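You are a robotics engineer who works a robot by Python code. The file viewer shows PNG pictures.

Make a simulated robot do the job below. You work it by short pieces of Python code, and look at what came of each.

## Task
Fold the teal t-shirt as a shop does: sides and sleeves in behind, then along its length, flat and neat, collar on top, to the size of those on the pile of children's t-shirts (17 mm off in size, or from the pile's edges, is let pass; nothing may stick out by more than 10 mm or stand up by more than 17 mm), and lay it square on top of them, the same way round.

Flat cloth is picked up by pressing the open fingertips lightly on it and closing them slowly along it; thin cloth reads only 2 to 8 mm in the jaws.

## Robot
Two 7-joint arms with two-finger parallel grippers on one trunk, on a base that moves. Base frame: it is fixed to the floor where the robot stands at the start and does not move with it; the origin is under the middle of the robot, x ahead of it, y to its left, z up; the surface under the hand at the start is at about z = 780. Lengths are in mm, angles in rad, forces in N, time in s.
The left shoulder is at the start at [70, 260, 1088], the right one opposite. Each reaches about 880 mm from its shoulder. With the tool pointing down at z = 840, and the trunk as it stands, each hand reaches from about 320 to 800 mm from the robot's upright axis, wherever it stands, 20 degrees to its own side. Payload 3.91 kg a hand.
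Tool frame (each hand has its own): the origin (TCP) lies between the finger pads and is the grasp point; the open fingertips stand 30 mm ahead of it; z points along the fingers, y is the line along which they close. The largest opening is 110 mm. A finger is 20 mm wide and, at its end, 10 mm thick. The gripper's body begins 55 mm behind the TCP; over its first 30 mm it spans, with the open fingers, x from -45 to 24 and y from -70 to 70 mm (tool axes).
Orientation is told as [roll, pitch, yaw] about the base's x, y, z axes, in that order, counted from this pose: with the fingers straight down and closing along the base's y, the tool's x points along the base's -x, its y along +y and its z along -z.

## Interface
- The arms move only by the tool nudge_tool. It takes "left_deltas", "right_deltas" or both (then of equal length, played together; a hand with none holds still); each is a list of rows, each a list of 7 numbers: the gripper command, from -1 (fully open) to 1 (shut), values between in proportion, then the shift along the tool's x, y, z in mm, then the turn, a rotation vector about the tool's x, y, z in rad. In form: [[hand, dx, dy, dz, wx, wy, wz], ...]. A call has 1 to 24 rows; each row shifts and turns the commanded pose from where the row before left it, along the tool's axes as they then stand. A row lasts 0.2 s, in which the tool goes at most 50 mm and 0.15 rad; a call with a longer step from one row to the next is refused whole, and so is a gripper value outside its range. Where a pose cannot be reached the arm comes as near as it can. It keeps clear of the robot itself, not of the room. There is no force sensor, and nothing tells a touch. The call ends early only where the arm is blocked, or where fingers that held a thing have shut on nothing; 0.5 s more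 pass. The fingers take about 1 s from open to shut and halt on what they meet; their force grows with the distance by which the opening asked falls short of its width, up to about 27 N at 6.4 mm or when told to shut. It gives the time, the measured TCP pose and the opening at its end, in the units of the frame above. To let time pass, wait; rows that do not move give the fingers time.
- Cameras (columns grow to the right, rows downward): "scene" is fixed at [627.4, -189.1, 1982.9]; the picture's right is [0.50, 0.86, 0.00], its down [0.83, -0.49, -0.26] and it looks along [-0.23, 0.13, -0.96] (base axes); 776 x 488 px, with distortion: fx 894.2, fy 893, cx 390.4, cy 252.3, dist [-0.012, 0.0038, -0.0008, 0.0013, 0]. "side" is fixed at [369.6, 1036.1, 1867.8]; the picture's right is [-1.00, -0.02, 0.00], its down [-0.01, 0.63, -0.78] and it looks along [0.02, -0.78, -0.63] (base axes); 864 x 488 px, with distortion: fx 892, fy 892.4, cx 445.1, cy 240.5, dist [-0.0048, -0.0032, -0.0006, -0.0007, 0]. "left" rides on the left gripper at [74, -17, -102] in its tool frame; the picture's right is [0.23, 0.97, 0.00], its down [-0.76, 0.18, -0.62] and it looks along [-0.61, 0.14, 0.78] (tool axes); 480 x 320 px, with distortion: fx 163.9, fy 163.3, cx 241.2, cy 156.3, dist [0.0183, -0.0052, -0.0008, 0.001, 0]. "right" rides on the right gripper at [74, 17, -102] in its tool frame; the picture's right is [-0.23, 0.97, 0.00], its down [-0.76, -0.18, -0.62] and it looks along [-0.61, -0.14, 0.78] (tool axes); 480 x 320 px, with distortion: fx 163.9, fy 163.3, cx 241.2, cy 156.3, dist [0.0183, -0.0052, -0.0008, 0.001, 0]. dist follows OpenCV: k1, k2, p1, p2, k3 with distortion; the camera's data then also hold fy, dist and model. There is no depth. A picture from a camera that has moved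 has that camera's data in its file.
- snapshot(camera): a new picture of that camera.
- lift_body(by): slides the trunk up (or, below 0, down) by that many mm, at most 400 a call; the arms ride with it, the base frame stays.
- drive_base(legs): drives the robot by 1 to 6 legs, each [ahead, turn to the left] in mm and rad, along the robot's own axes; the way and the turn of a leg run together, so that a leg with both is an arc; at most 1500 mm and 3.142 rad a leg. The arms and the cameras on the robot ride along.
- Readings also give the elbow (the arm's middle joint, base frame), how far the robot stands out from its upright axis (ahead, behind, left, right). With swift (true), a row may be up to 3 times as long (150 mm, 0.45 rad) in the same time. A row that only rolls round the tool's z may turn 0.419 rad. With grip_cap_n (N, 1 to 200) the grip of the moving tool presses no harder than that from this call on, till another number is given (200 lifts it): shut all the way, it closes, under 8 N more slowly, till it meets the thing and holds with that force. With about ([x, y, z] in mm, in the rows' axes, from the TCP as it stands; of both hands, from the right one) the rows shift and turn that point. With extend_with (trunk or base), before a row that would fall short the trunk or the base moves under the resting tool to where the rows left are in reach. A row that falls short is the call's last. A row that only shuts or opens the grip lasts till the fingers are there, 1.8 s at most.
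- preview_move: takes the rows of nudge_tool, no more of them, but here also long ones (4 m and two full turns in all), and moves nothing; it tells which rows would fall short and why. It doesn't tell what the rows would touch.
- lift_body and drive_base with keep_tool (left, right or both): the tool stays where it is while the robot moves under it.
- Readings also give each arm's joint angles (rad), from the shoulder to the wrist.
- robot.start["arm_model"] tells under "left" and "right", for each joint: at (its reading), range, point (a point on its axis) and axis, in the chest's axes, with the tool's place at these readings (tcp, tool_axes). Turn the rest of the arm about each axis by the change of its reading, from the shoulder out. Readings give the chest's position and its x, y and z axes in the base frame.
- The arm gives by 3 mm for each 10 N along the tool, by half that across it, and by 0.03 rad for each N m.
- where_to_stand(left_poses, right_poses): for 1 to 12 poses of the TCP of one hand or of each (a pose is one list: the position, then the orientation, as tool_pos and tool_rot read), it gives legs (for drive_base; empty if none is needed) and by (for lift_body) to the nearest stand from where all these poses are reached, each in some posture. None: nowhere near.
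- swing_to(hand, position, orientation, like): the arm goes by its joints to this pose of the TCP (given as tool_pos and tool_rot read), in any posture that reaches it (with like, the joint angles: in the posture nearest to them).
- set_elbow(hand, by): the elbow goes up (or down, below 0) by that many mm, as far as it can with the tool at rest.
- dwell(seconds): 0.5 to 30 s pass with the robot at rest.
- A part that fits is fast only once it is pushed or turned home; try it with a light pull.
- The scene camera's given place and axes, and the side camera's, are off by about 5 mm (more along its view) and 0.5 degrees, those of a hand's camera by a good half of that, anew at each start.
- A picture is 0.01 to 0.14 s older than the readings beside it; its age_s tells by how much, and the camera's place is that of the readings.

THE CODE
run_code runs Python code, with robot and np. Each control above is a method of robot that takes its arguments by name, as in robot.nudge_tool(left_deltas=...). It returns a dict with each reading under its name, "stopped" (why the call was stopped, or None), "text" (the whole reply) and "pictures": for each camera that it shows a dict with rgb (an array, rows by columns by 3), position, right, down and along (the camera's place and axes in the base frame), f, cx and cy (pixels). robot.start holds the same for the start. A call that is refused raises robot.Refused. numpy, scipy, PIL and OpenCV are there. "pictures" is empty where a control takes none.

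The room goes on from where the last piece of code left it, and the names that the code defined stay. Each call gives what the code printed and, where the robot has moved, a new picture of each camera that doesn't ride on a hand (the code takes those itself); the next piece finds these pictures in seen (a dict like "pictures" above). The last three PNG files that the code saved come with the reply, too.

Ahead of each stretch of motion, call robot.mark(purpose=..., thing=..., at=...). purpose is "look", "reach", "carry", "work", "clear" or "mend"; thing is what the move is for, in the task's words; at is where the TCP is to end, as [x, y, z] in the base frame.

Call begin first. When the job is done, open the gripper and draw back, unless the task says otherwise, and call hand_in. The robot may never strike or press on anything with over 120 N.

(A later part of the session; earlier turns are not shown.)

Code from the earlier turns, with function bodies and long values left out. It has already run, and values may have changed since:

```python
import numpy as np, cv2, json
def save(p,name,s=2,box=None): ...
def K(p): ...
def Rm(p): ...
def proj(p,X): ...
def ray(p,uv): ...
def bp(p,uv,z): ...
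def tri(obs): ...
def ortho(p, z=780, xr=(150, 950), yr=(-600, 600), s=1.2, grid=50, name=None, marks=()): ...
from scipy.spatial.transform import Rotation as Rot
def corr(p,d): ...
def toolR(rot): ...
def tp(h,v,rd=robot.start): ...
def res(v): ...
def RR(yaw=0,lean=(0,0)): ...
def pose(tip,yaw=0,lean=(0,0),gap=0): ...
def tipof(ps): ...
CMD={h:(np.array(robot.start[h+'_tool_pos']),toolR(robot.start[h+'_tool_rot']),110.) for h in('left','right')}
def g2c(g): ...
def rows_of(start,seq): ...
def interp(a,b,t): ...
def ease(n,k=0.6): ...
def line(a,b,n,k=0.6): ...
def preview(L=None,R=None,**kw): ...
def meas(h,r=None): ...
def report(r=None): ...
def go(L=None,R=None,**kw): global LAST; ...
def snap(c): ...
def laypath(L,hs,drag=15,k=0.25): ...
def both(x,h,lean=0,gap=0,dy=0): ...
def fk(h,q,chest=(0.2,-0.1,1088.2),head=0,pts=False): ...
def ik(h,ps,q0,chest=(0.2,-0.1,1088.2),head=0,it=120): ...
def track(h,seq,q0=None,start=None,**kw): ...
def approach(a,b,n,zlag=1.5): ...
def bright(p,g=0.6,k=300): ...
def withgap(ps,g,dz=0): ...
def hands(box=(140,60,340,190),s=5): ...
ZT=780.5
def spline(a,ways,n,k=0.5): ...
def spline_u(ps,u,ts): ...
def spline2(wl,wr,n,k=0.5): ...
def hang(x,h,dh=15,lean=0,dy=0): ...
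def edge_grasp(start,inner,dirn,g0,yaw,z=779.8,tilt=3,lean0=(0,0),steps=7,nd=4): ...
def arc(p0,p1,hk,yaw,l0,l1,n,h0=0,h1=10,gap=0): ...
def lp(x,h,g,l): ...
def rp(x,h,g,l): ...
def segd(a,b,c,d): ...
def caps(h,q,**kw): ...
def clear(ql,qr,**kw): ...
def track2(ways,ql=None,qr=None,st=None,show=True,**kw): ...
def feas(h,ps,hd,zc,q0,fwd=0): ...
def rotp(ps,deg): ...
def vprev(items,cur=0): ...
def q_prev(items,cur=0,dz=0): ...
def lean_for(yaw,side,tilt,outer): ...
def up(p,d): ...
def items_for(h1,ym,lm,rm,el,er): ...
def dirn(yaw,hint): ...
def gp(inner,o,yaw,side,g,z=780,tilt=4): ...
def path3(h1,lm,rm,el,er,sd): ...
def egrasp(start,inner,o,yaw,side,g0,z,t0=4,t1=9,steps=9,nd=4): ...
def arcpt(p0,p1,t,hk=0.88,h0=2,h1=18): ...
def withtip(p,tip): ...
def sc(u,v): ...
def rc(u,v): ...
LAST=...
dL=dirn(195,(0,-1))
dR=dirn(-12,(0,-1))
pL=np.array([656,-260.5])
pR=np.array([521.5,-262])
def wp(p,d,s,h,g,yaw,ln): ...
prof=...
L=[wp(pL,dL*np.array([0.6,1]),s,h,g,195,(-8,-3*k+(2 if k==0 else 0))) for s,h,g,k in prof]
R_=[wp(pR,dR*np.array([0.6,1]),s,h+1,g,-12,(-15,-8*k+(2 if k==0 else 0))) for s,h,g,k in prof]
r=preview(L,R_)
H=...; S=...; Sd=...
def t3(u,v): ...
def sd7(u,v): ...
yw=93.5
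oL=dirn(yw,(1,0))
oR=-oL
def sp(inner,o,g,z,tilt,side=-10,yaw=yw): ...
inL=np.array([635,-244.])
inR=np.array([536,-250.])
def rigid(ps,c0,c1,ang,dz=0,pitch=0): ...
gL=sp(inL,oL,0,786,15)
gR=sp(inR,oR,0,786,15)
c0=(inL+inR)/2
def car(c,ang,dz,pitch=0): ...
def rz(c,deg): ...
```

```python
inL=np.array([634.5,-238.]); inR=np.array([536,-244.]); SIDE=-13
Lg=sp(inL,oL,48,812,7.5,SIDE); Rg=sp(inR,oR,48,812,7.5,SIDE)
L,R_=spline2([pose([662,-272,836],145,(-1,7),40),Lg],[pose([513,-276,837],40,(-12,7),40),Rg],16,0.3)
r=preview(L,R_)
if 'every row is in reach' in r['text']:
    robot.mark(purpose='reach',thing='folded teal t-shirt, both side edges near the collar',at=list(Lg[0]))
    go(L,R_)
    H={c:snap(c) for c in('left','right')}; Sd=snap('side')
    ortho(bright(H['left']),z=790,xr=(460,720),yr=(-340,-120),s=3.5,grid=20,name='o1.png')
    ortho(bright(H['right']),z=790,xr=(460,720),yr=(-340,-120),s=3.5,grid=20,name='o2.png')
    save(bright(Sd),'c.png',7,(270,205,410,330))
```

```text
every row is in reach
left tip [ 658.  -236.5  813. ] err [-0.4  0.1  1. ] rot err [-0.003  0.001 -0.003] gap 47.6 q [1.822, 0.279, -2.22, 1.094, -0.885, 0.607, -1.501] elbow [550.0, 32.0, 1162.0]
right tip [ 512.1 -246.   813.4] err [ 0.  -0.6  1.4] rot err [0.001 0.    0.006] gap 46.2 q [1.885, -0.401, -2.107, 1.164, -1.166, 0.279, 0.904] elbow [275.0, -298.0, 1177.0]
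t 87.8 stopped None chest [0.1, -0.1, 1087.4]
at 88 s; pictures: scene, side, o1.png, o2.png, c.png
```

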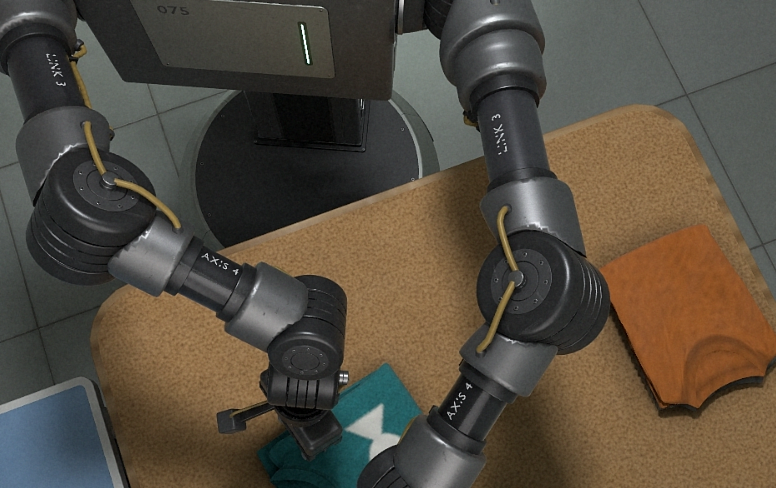

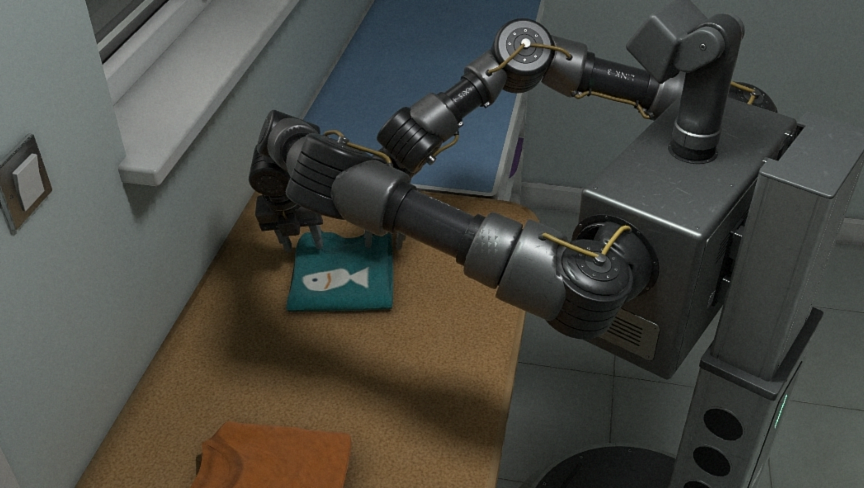

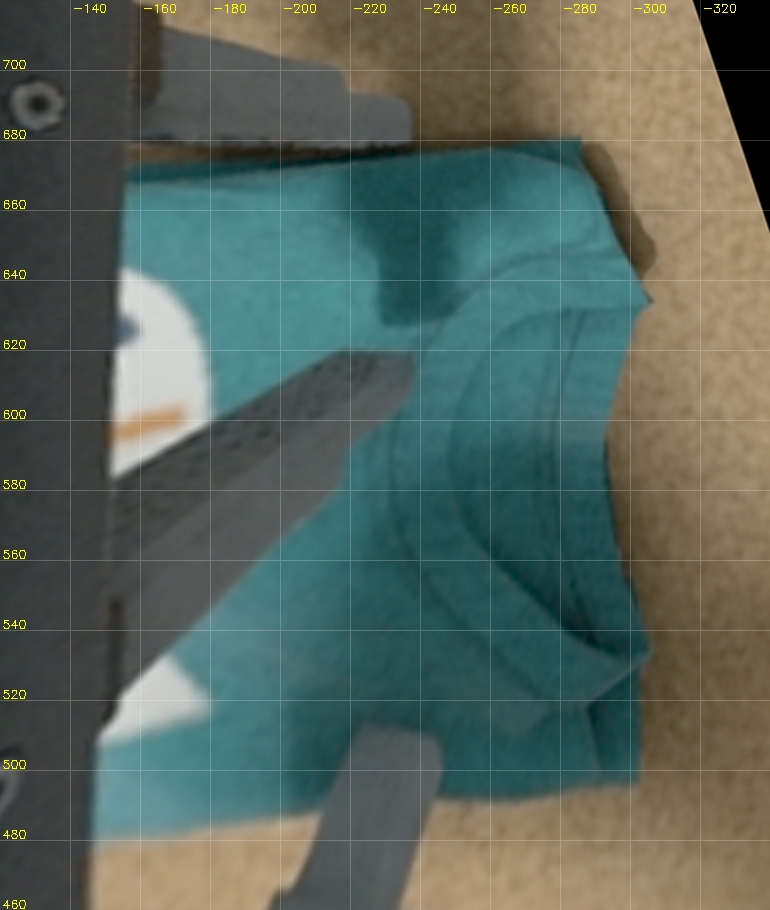

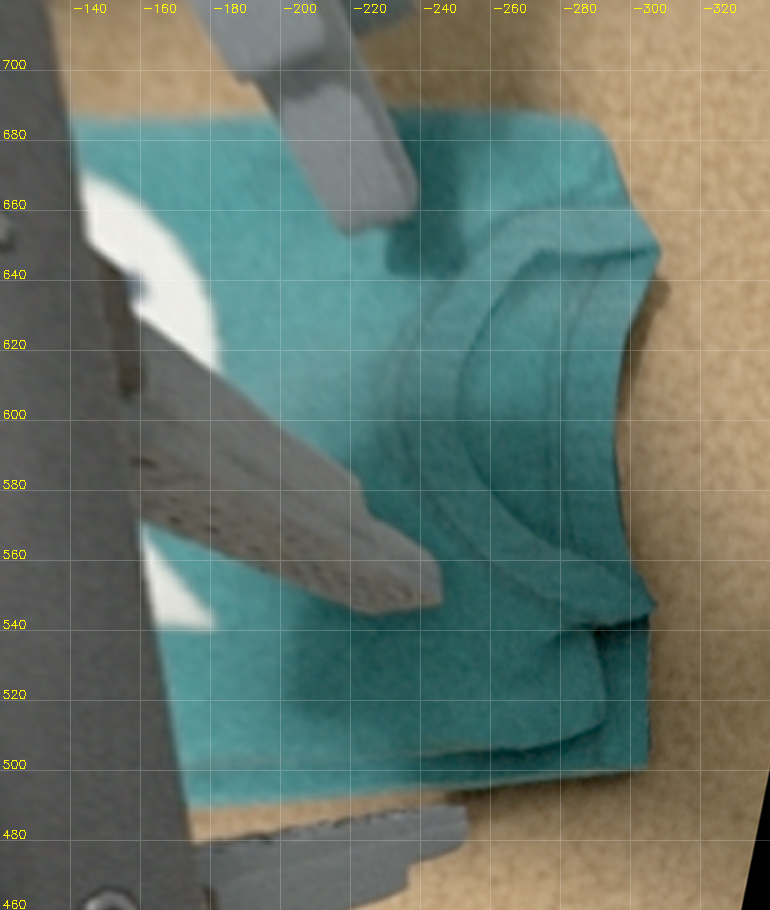

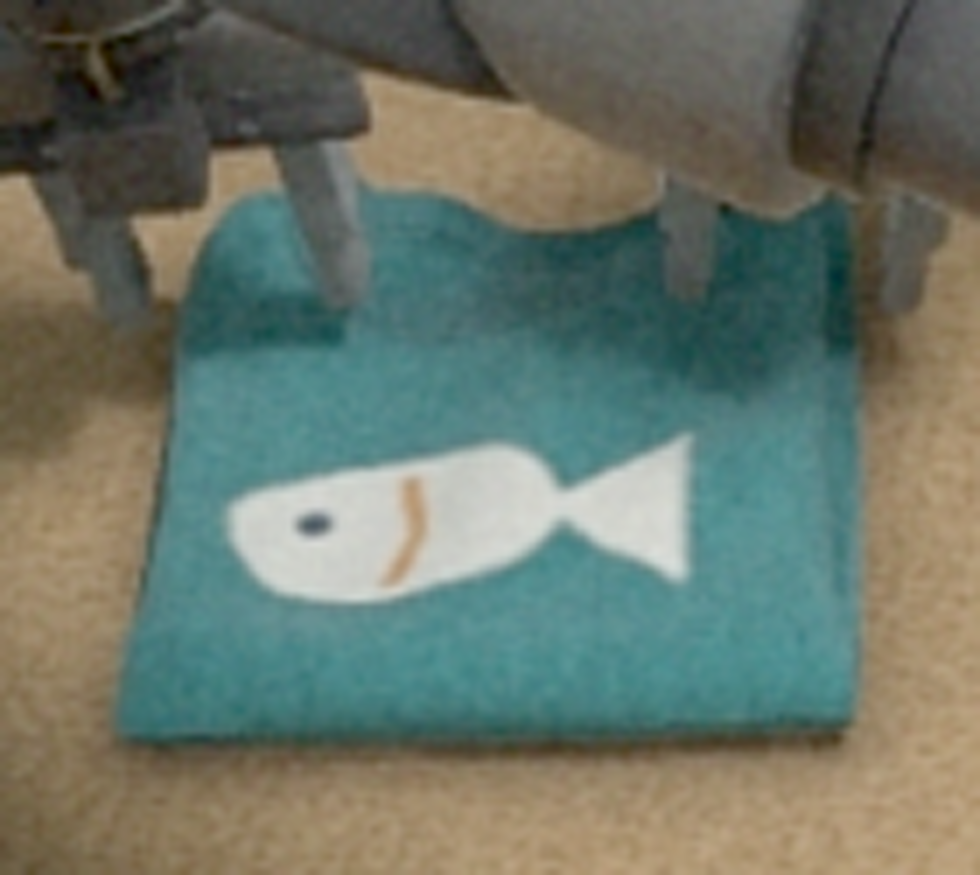

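```python
def side_grasp(start,inner,o,g0=48,z=784.6):
    tl=lambda g: min(16,np.degrees(np.arcsin(7.5/(g+10))))
    p0=sp(inner,o,g0,z,tl(g0),SIDE); seq=line(start,p0,5,1)+[p0]
    for g in (43,38,33,28,23,18,13,8,0): seq.append(sp(inner,o,g,z,tl(max(g,8)),SIDE))
    return seq+[seq[-1]]
L=side_grasp(CMD['left'],inL,oL); R_=side_grasp(CMD['right'],inR,oR)
r=preview(L,R_)
if 'every row is in reach' in r['text']:
    robot.mark(purpose='work',thing='folded teal t-shirt: pinch both side edges',at=list(L[-1][0]))
    go(L,R_)
    H=hands((60,20,420,200),4); Sd=snap('side'); save(bright(Sd),'c.png',7,(270,205,410,330))
```

```text
every row is in reach
left tip [ 638.9 -236.8  788.6] err [0.2 1.  4. ] rot err [-0.001 -0.005  0.004] gap 7.0 q [1.749, 0.262, -2.224, 1.002, -0.867, 0.747, -1.531] elbow [552.0, 24.0, 1135.0]
right tip [ 530.8 -243.6  788.3] err [-1.3  0.6  3.7] rot err [ 0.002 -0.004  0.003] gap 8.4 q [1.796, -0.344, -2.053, 1.236, -1.119, 0.017, 0.942] elbow [277.0, -323.0, 1152.0]
t 96.3 stopped None chest [-0.8, 0.5, 1088.1]
at 96 s; pictures: scene, side, a.png, b.png, c.png
```

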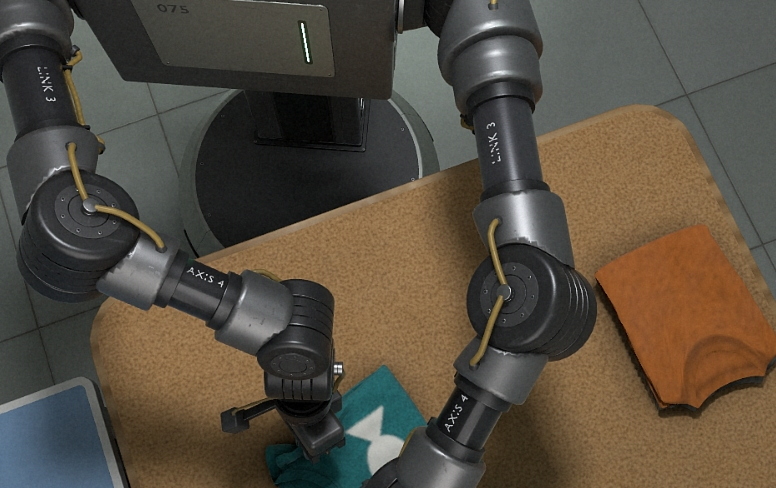

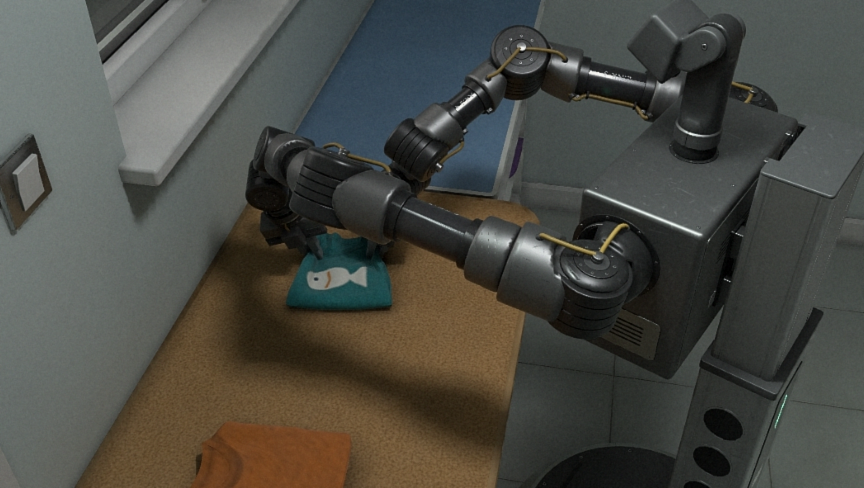

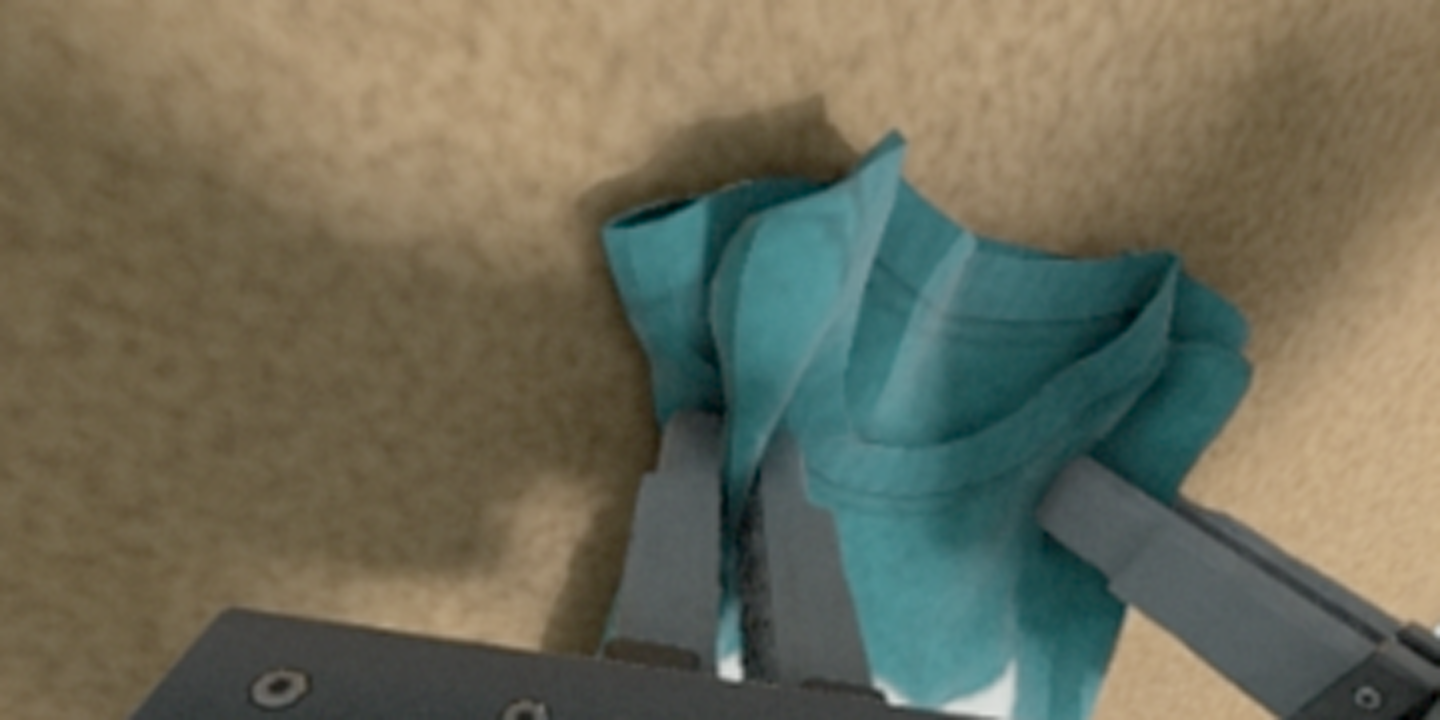

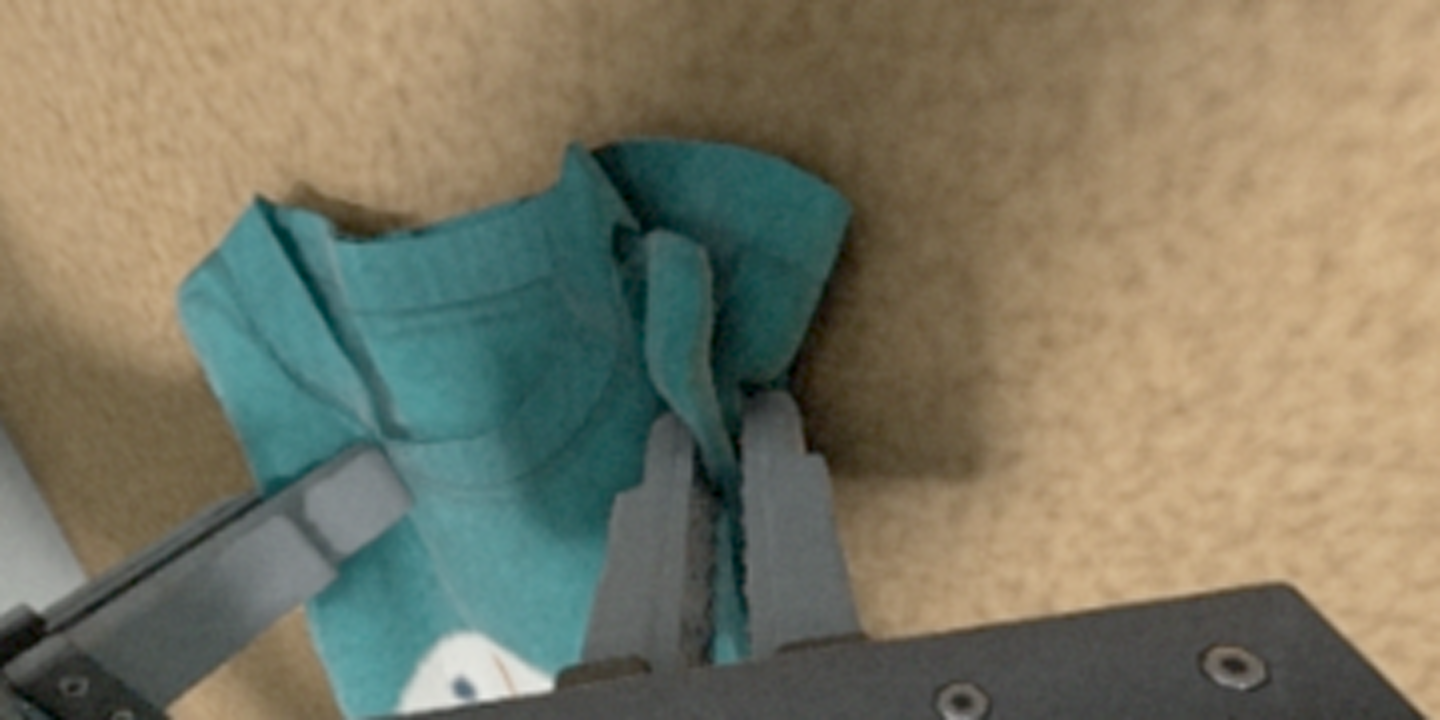

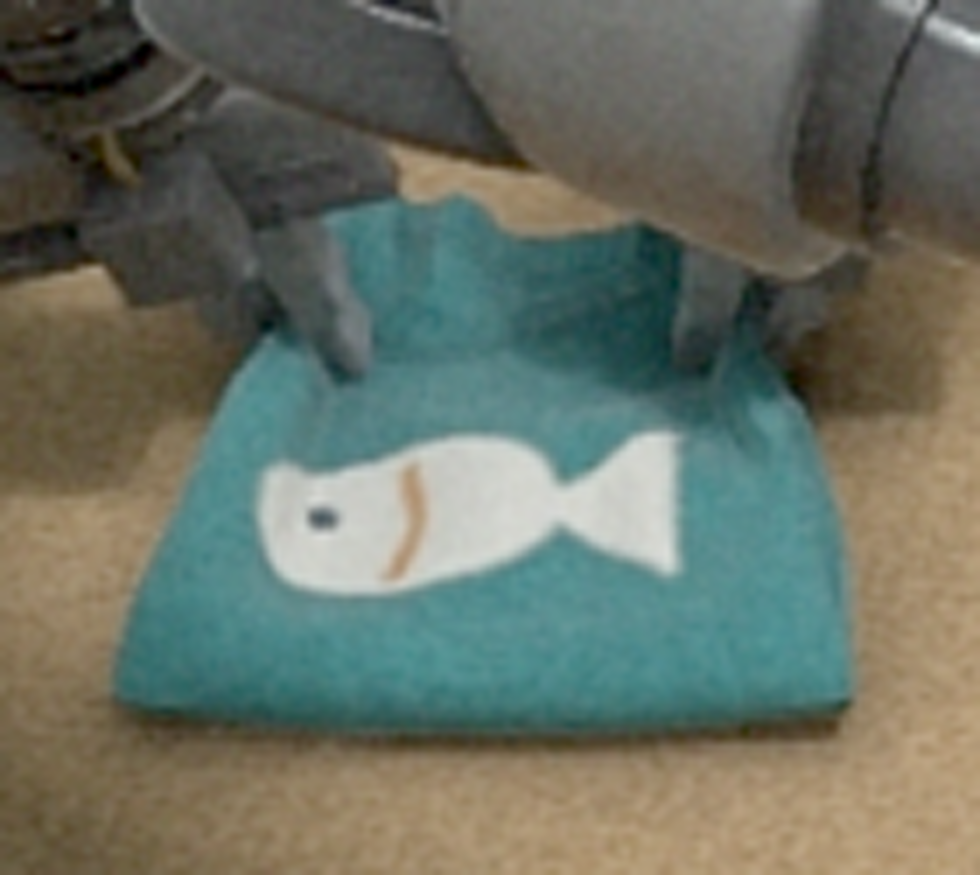

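```python
gL=up(CMD['left'],3.8); gR=up(CMD['right'],3.8); c0=(tipof(gL)[:2]+tipof(gR)[:2])/2; print(c0)
a,b=car(c0+[0,3],0,75,-4)
L=line(CMD['left'],a,7,0.8); R_=line(CMD['right'],b,7,0.8)
r=preview(L,R_)
if 'every row is in reach' in r['text']:
    robot.mark(purpose='carry',thing='folded teal t-shirt, to the pile',at=list(L[-1][0]))
    go(L,R_)
    H=hands((60,20,420,200),4); Sd=snap('side'); save(bright(Sd),'c.png',7,(270,180,410,330))
```

```text
[ 585.25 -241.  ]
every row is in reach
left tip [ 638.2 -234.8  863.7] err [-0.3 -0.1  0.4] rot err [ 0.002 -0.    -0.003] gap 6.6 q [1.878, 0.339, -2.162, 1.115, -0.908, 0.764, -1.515] elbow [554.0, 55.0, 1182.0]
right tip [ 532.5 -241.5  864.4] err [ 0.5 -0.4  1.1] rot err [0.004 0.001 0.005] gap 8.0 q [1.941, -0.372, -1.977, 1.23, -1.239, 0.105, 0.93] elbow [268.0, -304.0, 1201.0]
t 98.2 stopped None chest [0.5, -0.2, 1088.1]
at 98 s; pictures: scene, side, a.png, b.png, c.png
```

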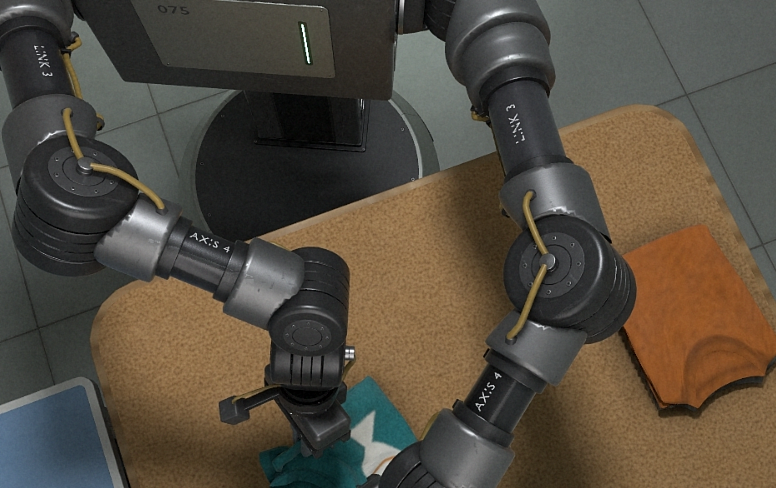

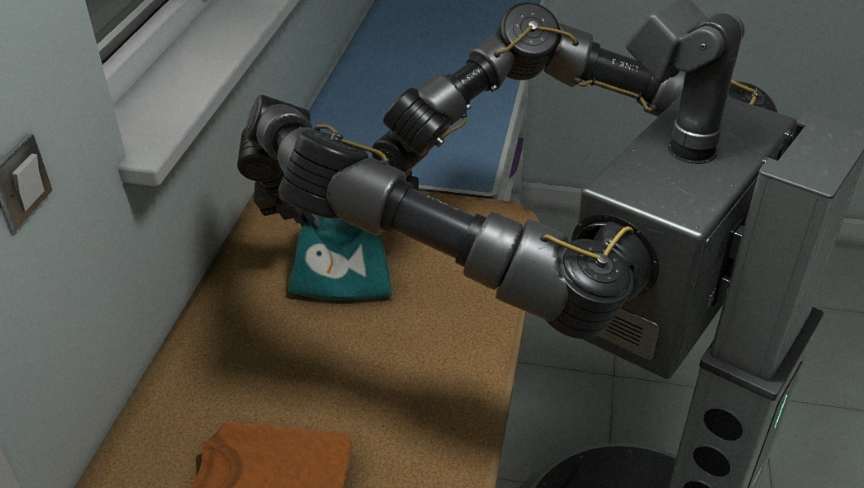

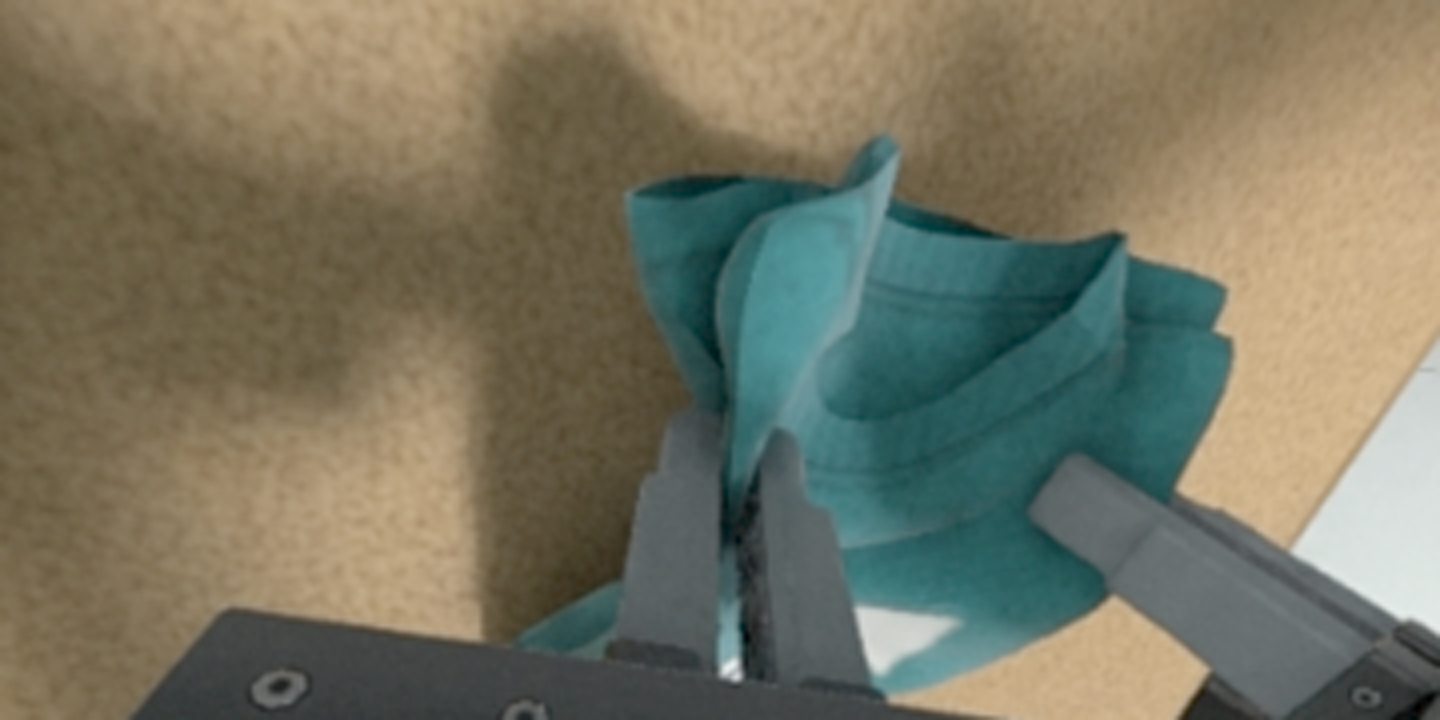

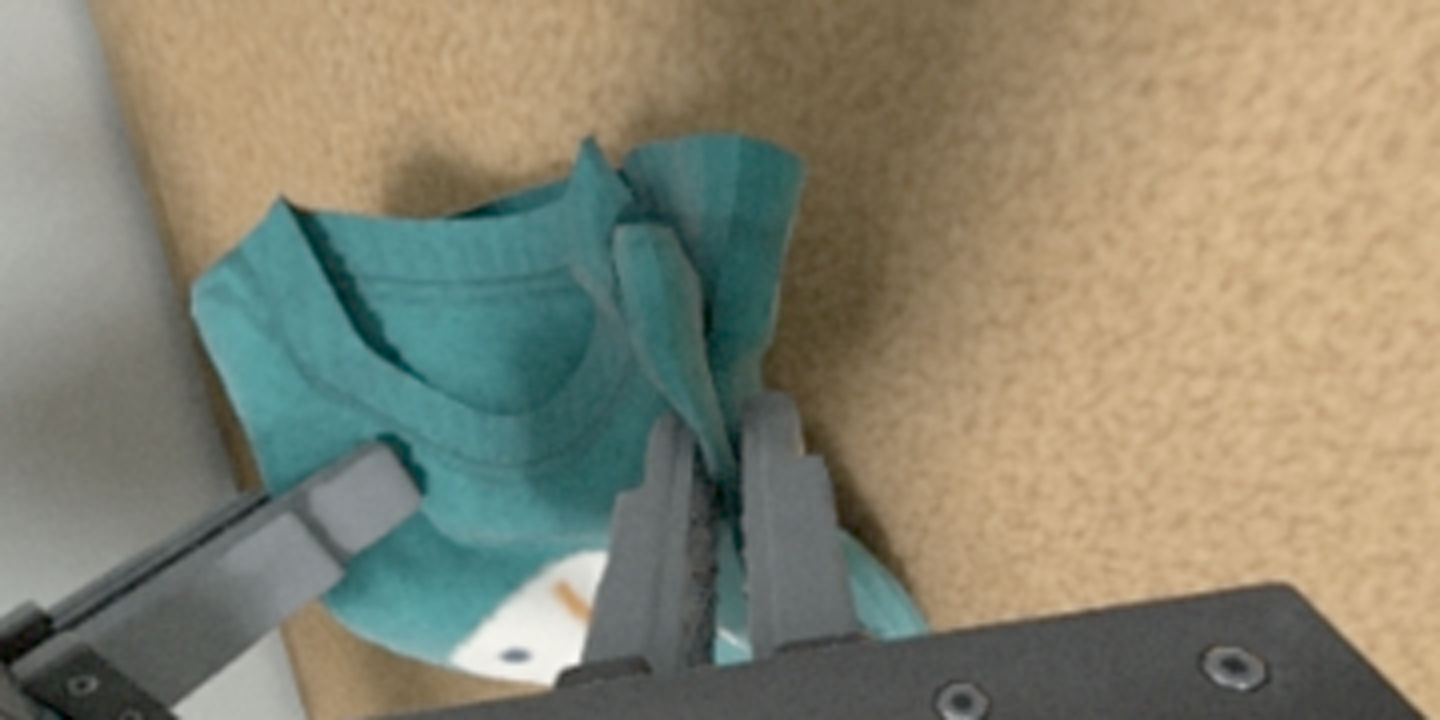

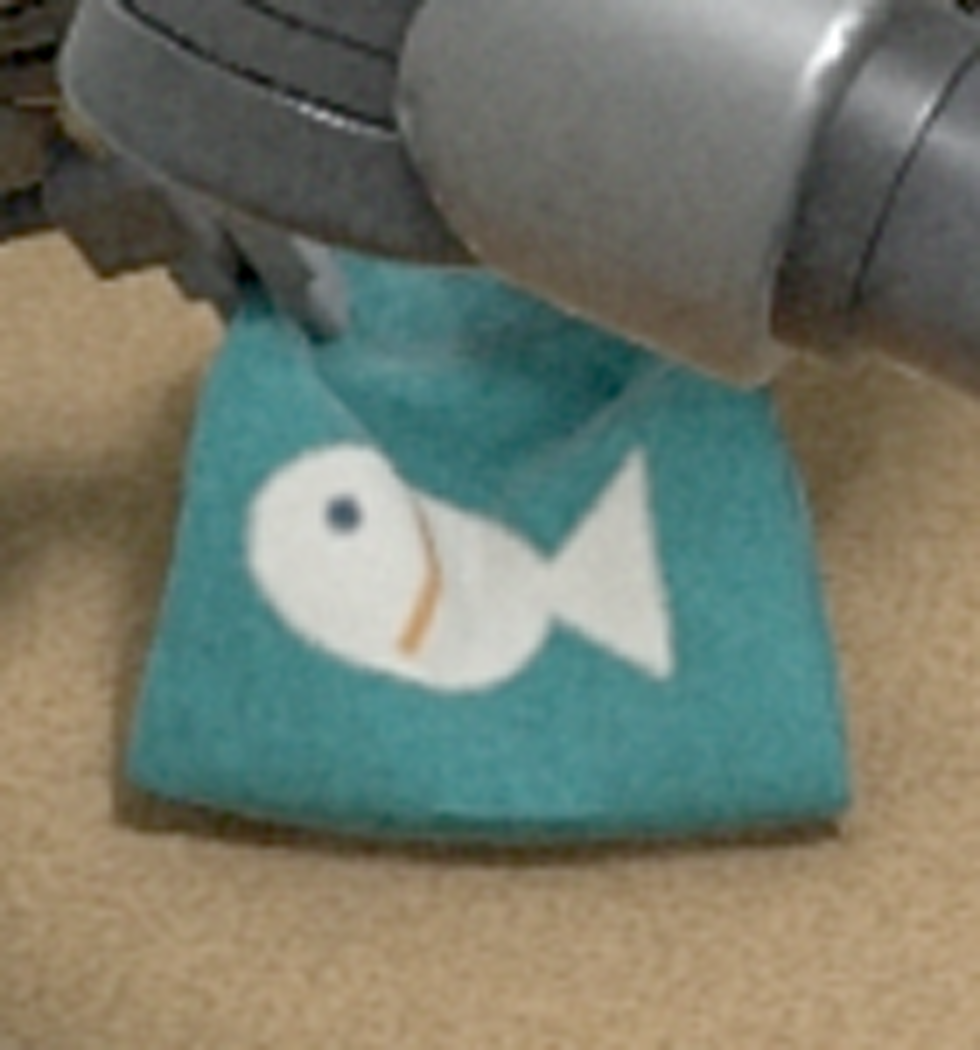

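```python
h2=16; ANG=81.8
cA=np.array([580,281.]); pre=rz(cA,-35-h2); a0=ANG-(h2+35); print(pre,a0)
w=[car(c0+[0,8],3,140,-6),car(pre,a0,205,-8)]
L,R_=spline2([a for a,b in w],[b for a,b in w],12,0.7)
cF=np.array([679,273.])
chk=q_prev([(-35,a,b) for a,b in zip(L,R_)]+[(h2,*car((630,277),ANG,130,-6)),(h2,*car(cF,ANG,40,-2)),(h2,pose([686,365,828],175,(-15,0),18),pose([670,182,828],175,(-15,0),18))],cur=-35)
print(chk)
if chk=='OK':
    robot.mark(purpose='carry',thing='folded teal t-shirt, to the pile',at=list(L[-1][0]))
    go(L,R_)
    H=hands((0,0,480,240),3); Sd=snap('side'); S=snap('scene'); save(bright(Sd),'c.png',6,(240,130,440,330))
```

```text
[ 583.38384198 -273.90562776] 30.799999999999997
OK
left tip [ 627.8 -243.6  994. ] err [0.6 0.4 0.5] rot err [-0.003  0.008 -0.002] gap 6.6 q [2.053, 0.48, -1.89, 1.4, -1.052, 0.466, -0.878] elbow [549.0, 116.0, 1241.0]
right tip [ 540.1 -303.8  994.2] err [0.8 0.2 0.8] rot err [-0.003  0.001  0.006] gap 8.0 q [2.176, -0.106, -1.958, 1.377, -1.068, 0.243, 0.325] elbow [206.0, -376.0, 1290.0]
t 101.3 stopped None chest [0.3, -0.0, 1087.6]
at 102 s; pictures: scene, side, a.png, b.png, c.png
```

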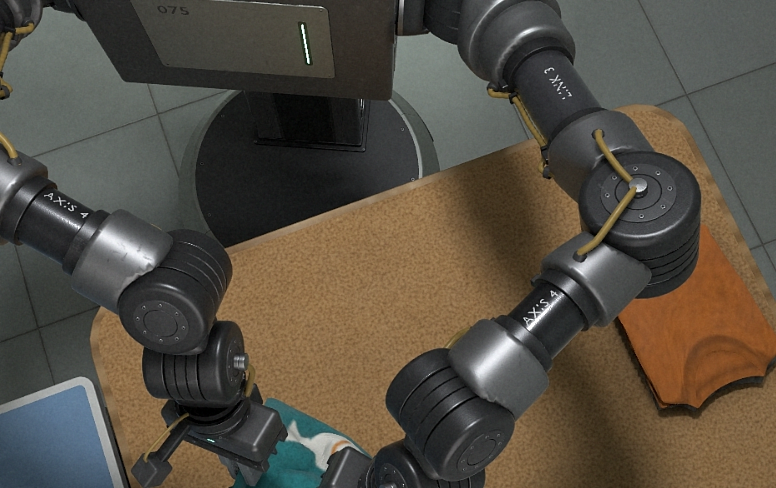

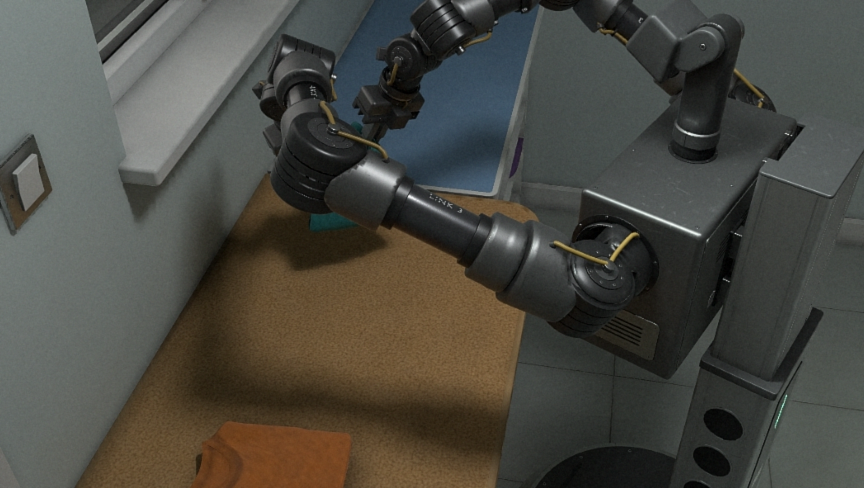

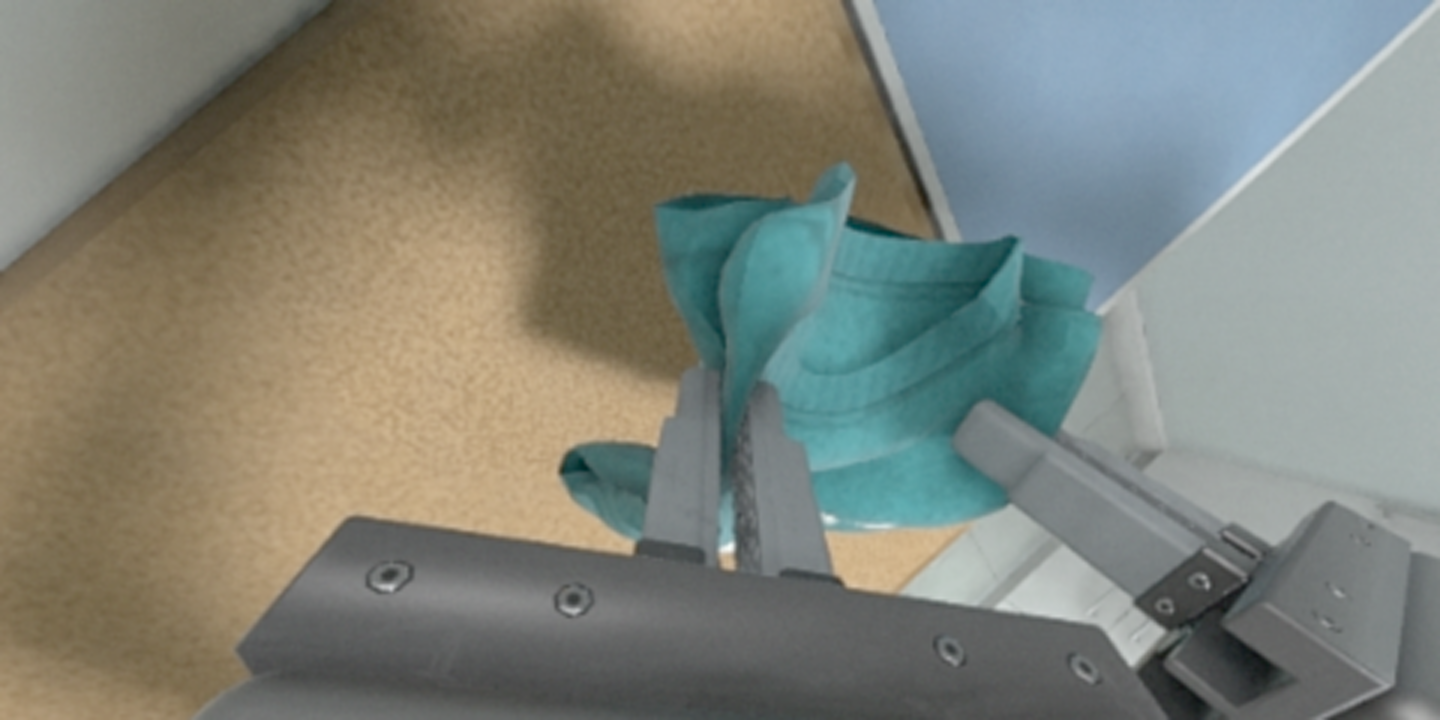

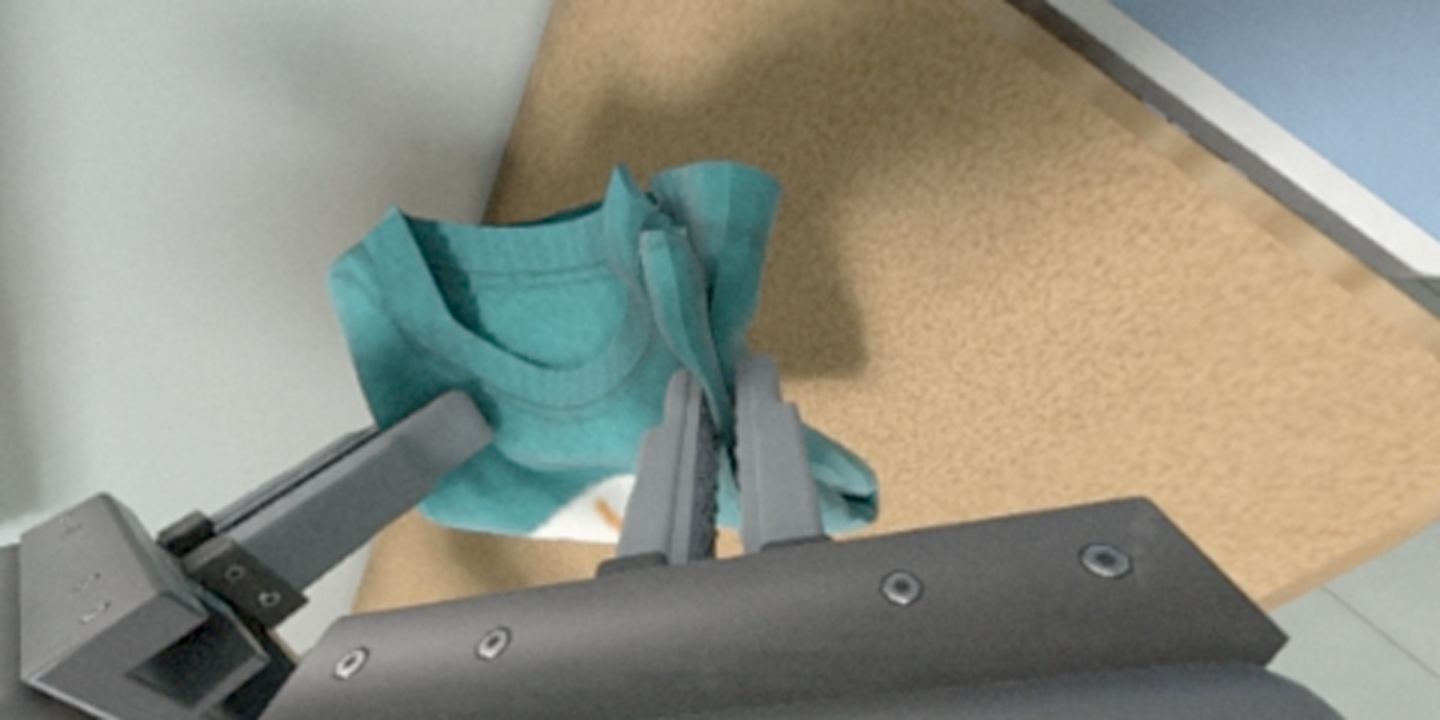

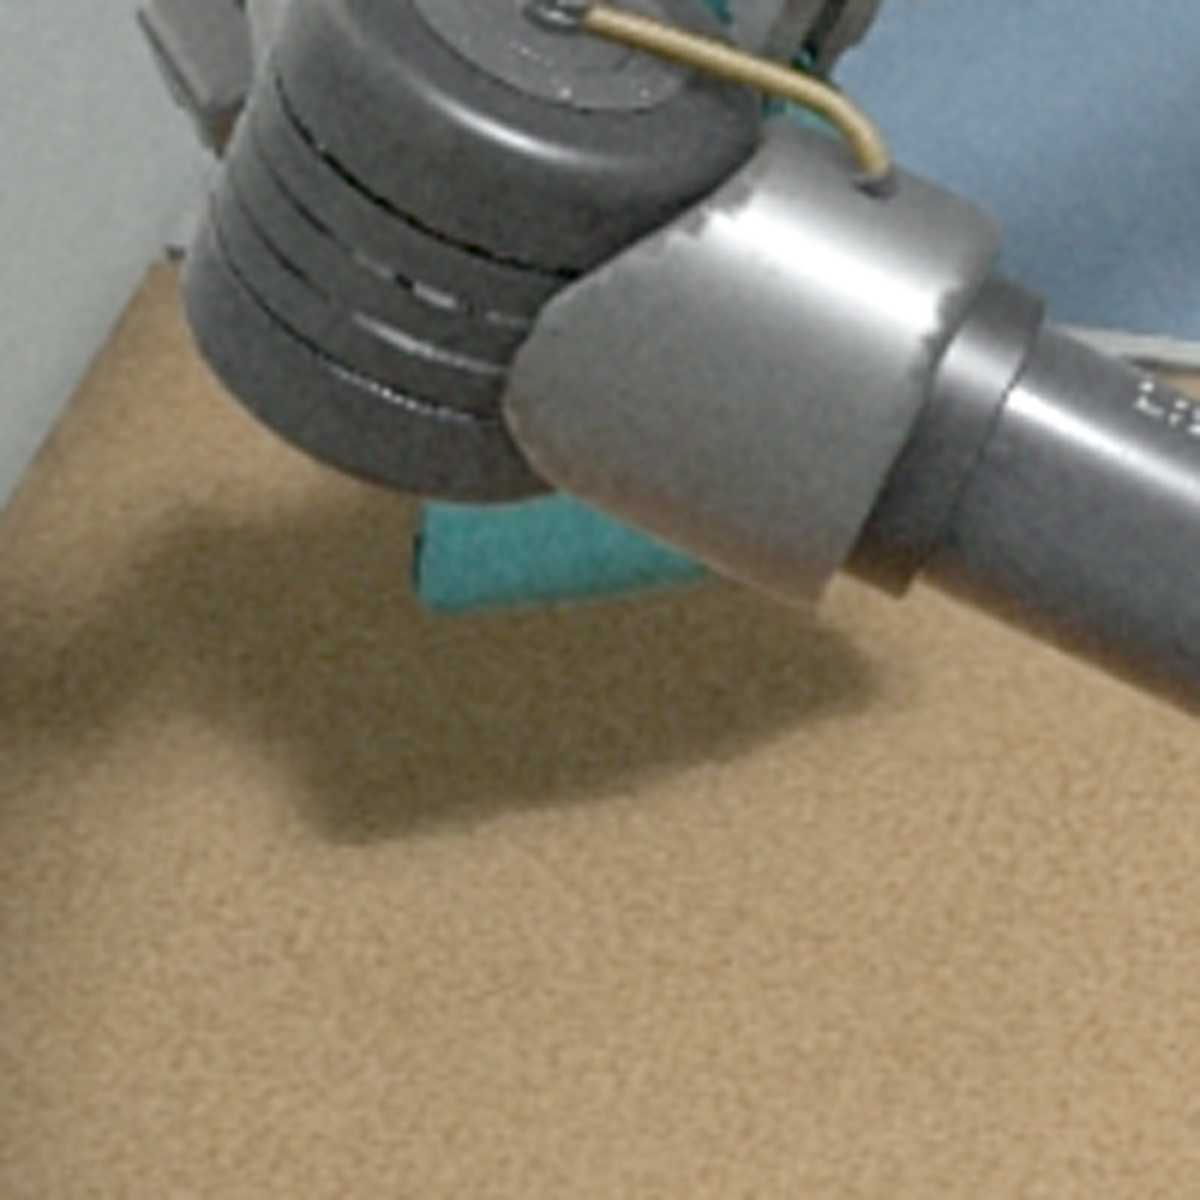

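```python
print('fold corner L',tri([(H['left'],t3(560,468)),(Sd,(240+425/6-.5,130+605/6-.5))]))
print('fold corner R',tri([(H['right'],t3(878,505)),(S,(267,399))]))
print(LAST['stands out'])
for h in('left','right'):
    for nm,a,b,rad in caps(h,LAST[h+'_joint angles'],head=np.radians(-35)):
        print(h,nm,'r %.0f'%(max(np.hypot(*a[:2]),np.hypot(*b[:2]))+rad),'z',round(a[2]),round(b[2]))
```

```text
fold corner L (array([ 629.15376427, -172.00308724,  901.2802201 ]), [0.33903709963086076, 0.33903709963094253])
fold corner R (array([ 463.71550878, -252.09823007,  883.94510318]), [1.1129618495475737, 1.112961849547522])
[720.0, 280.0, 490.0, 320.0]
left ua r 621 z 1088 1242
left fa r 702 z 1242 1192
left wr r 709 z 1192 1112
left body r 713 z 1072 1091
left cam r 745 z 1135 1136
right ua r 489 z 1088 1291
right fa r 575 z 1291 1193
right wr r 613 z 1193 1112
right body r 616 z 1091 1072
right cam r 640 z 1135 1136
at 102 s; pictures: none, as the robot has not moved
```

```python
robot.mark(purpose='carry',thing='folded teal t-shirt, to the pile',at=[580,281,1020])
before={h:meas(h) for h in('left','right')}
r=robot.drive_base(legs=[[0,float(np.radians(h2+35))]]); LAST=r; print(r['text'])
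ax=np.array(r['chest axes']); HD=np.degrees(np.arctan2(ax[0][1],ax[0][0])); print('heading',HD)
for h in('left','right'):
    m=meas(h); b=before[h]; Tm=m[1]@b[1].T; c=CMD[h]
    CMD[h]=(m[0]+Tm@(c[0]-b[0]),Tm@c[1],c[2])
report()
H=hands((0,0,480,240),3); Sd=snap('side'); S=snap('scene')
```

```text
time_s: 104.6
left_tool_pos: [572.3, 346.1, 1020.9]
left_tool_rot: [0.29, 0.361, 3.101]
left_finger_gap: 6.3
left_joint angles: [2.054, 0.48, -1.888, 1.407, -1.058, 0.457, -0.869]
left_elbow: [252.0, 501.0, 1241.0]
right_tool_pos: [563.9, 224.0, 1021.2]
right_tool_rot: [-0.284, 0.365, 3.037]
right_finger_gap: 8.0
right_joint angles: [2.175, -0.106, -1.957, 1.377, -1.07, 0.243, 0.325]
right_elbow: [422.0, -75.0, 1290.0]
trunk travel left (down, up): [-598.0, 342.0]
robot x, y, heading: [-2.0, -1.2, 0.285]
stands out: [720.0, 280.0, 490.0, 320.0]
chest position: [0.1, 0.6, 1087.6]
chest axes: [[0.9591, 0.2832, -0.0003], [-0.2832, 0.9591, -0.0006], [0.0001, 0.0006, 1.0]]
heading 16.45064908381283
left tip [582.1 337.1 994. ] err [0.1 0.7 0.5] rot err [-0.008  0.003 -0.002] gap 6.3 q [2.054, 0.48, -1.888, 1.407, -1.058, 0.457, -0.869] elbow [252.0, 501.0, 1241.0]
right tip [575.  231.3 994.3] err [0.3 0.7 0.8] rot err [-0.003 -0.001  0.006] gap 8.0 q [2.175, -0.106, -1.957, 1.377, -1.07, 0.243, 0.325] elbow [422.0, -75.0, 1290.0]
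t 104.6 stopped None chest [0.1, 0.6, 1087.6]
at 105 s; pictures: scene, side, a.png, b.png
```

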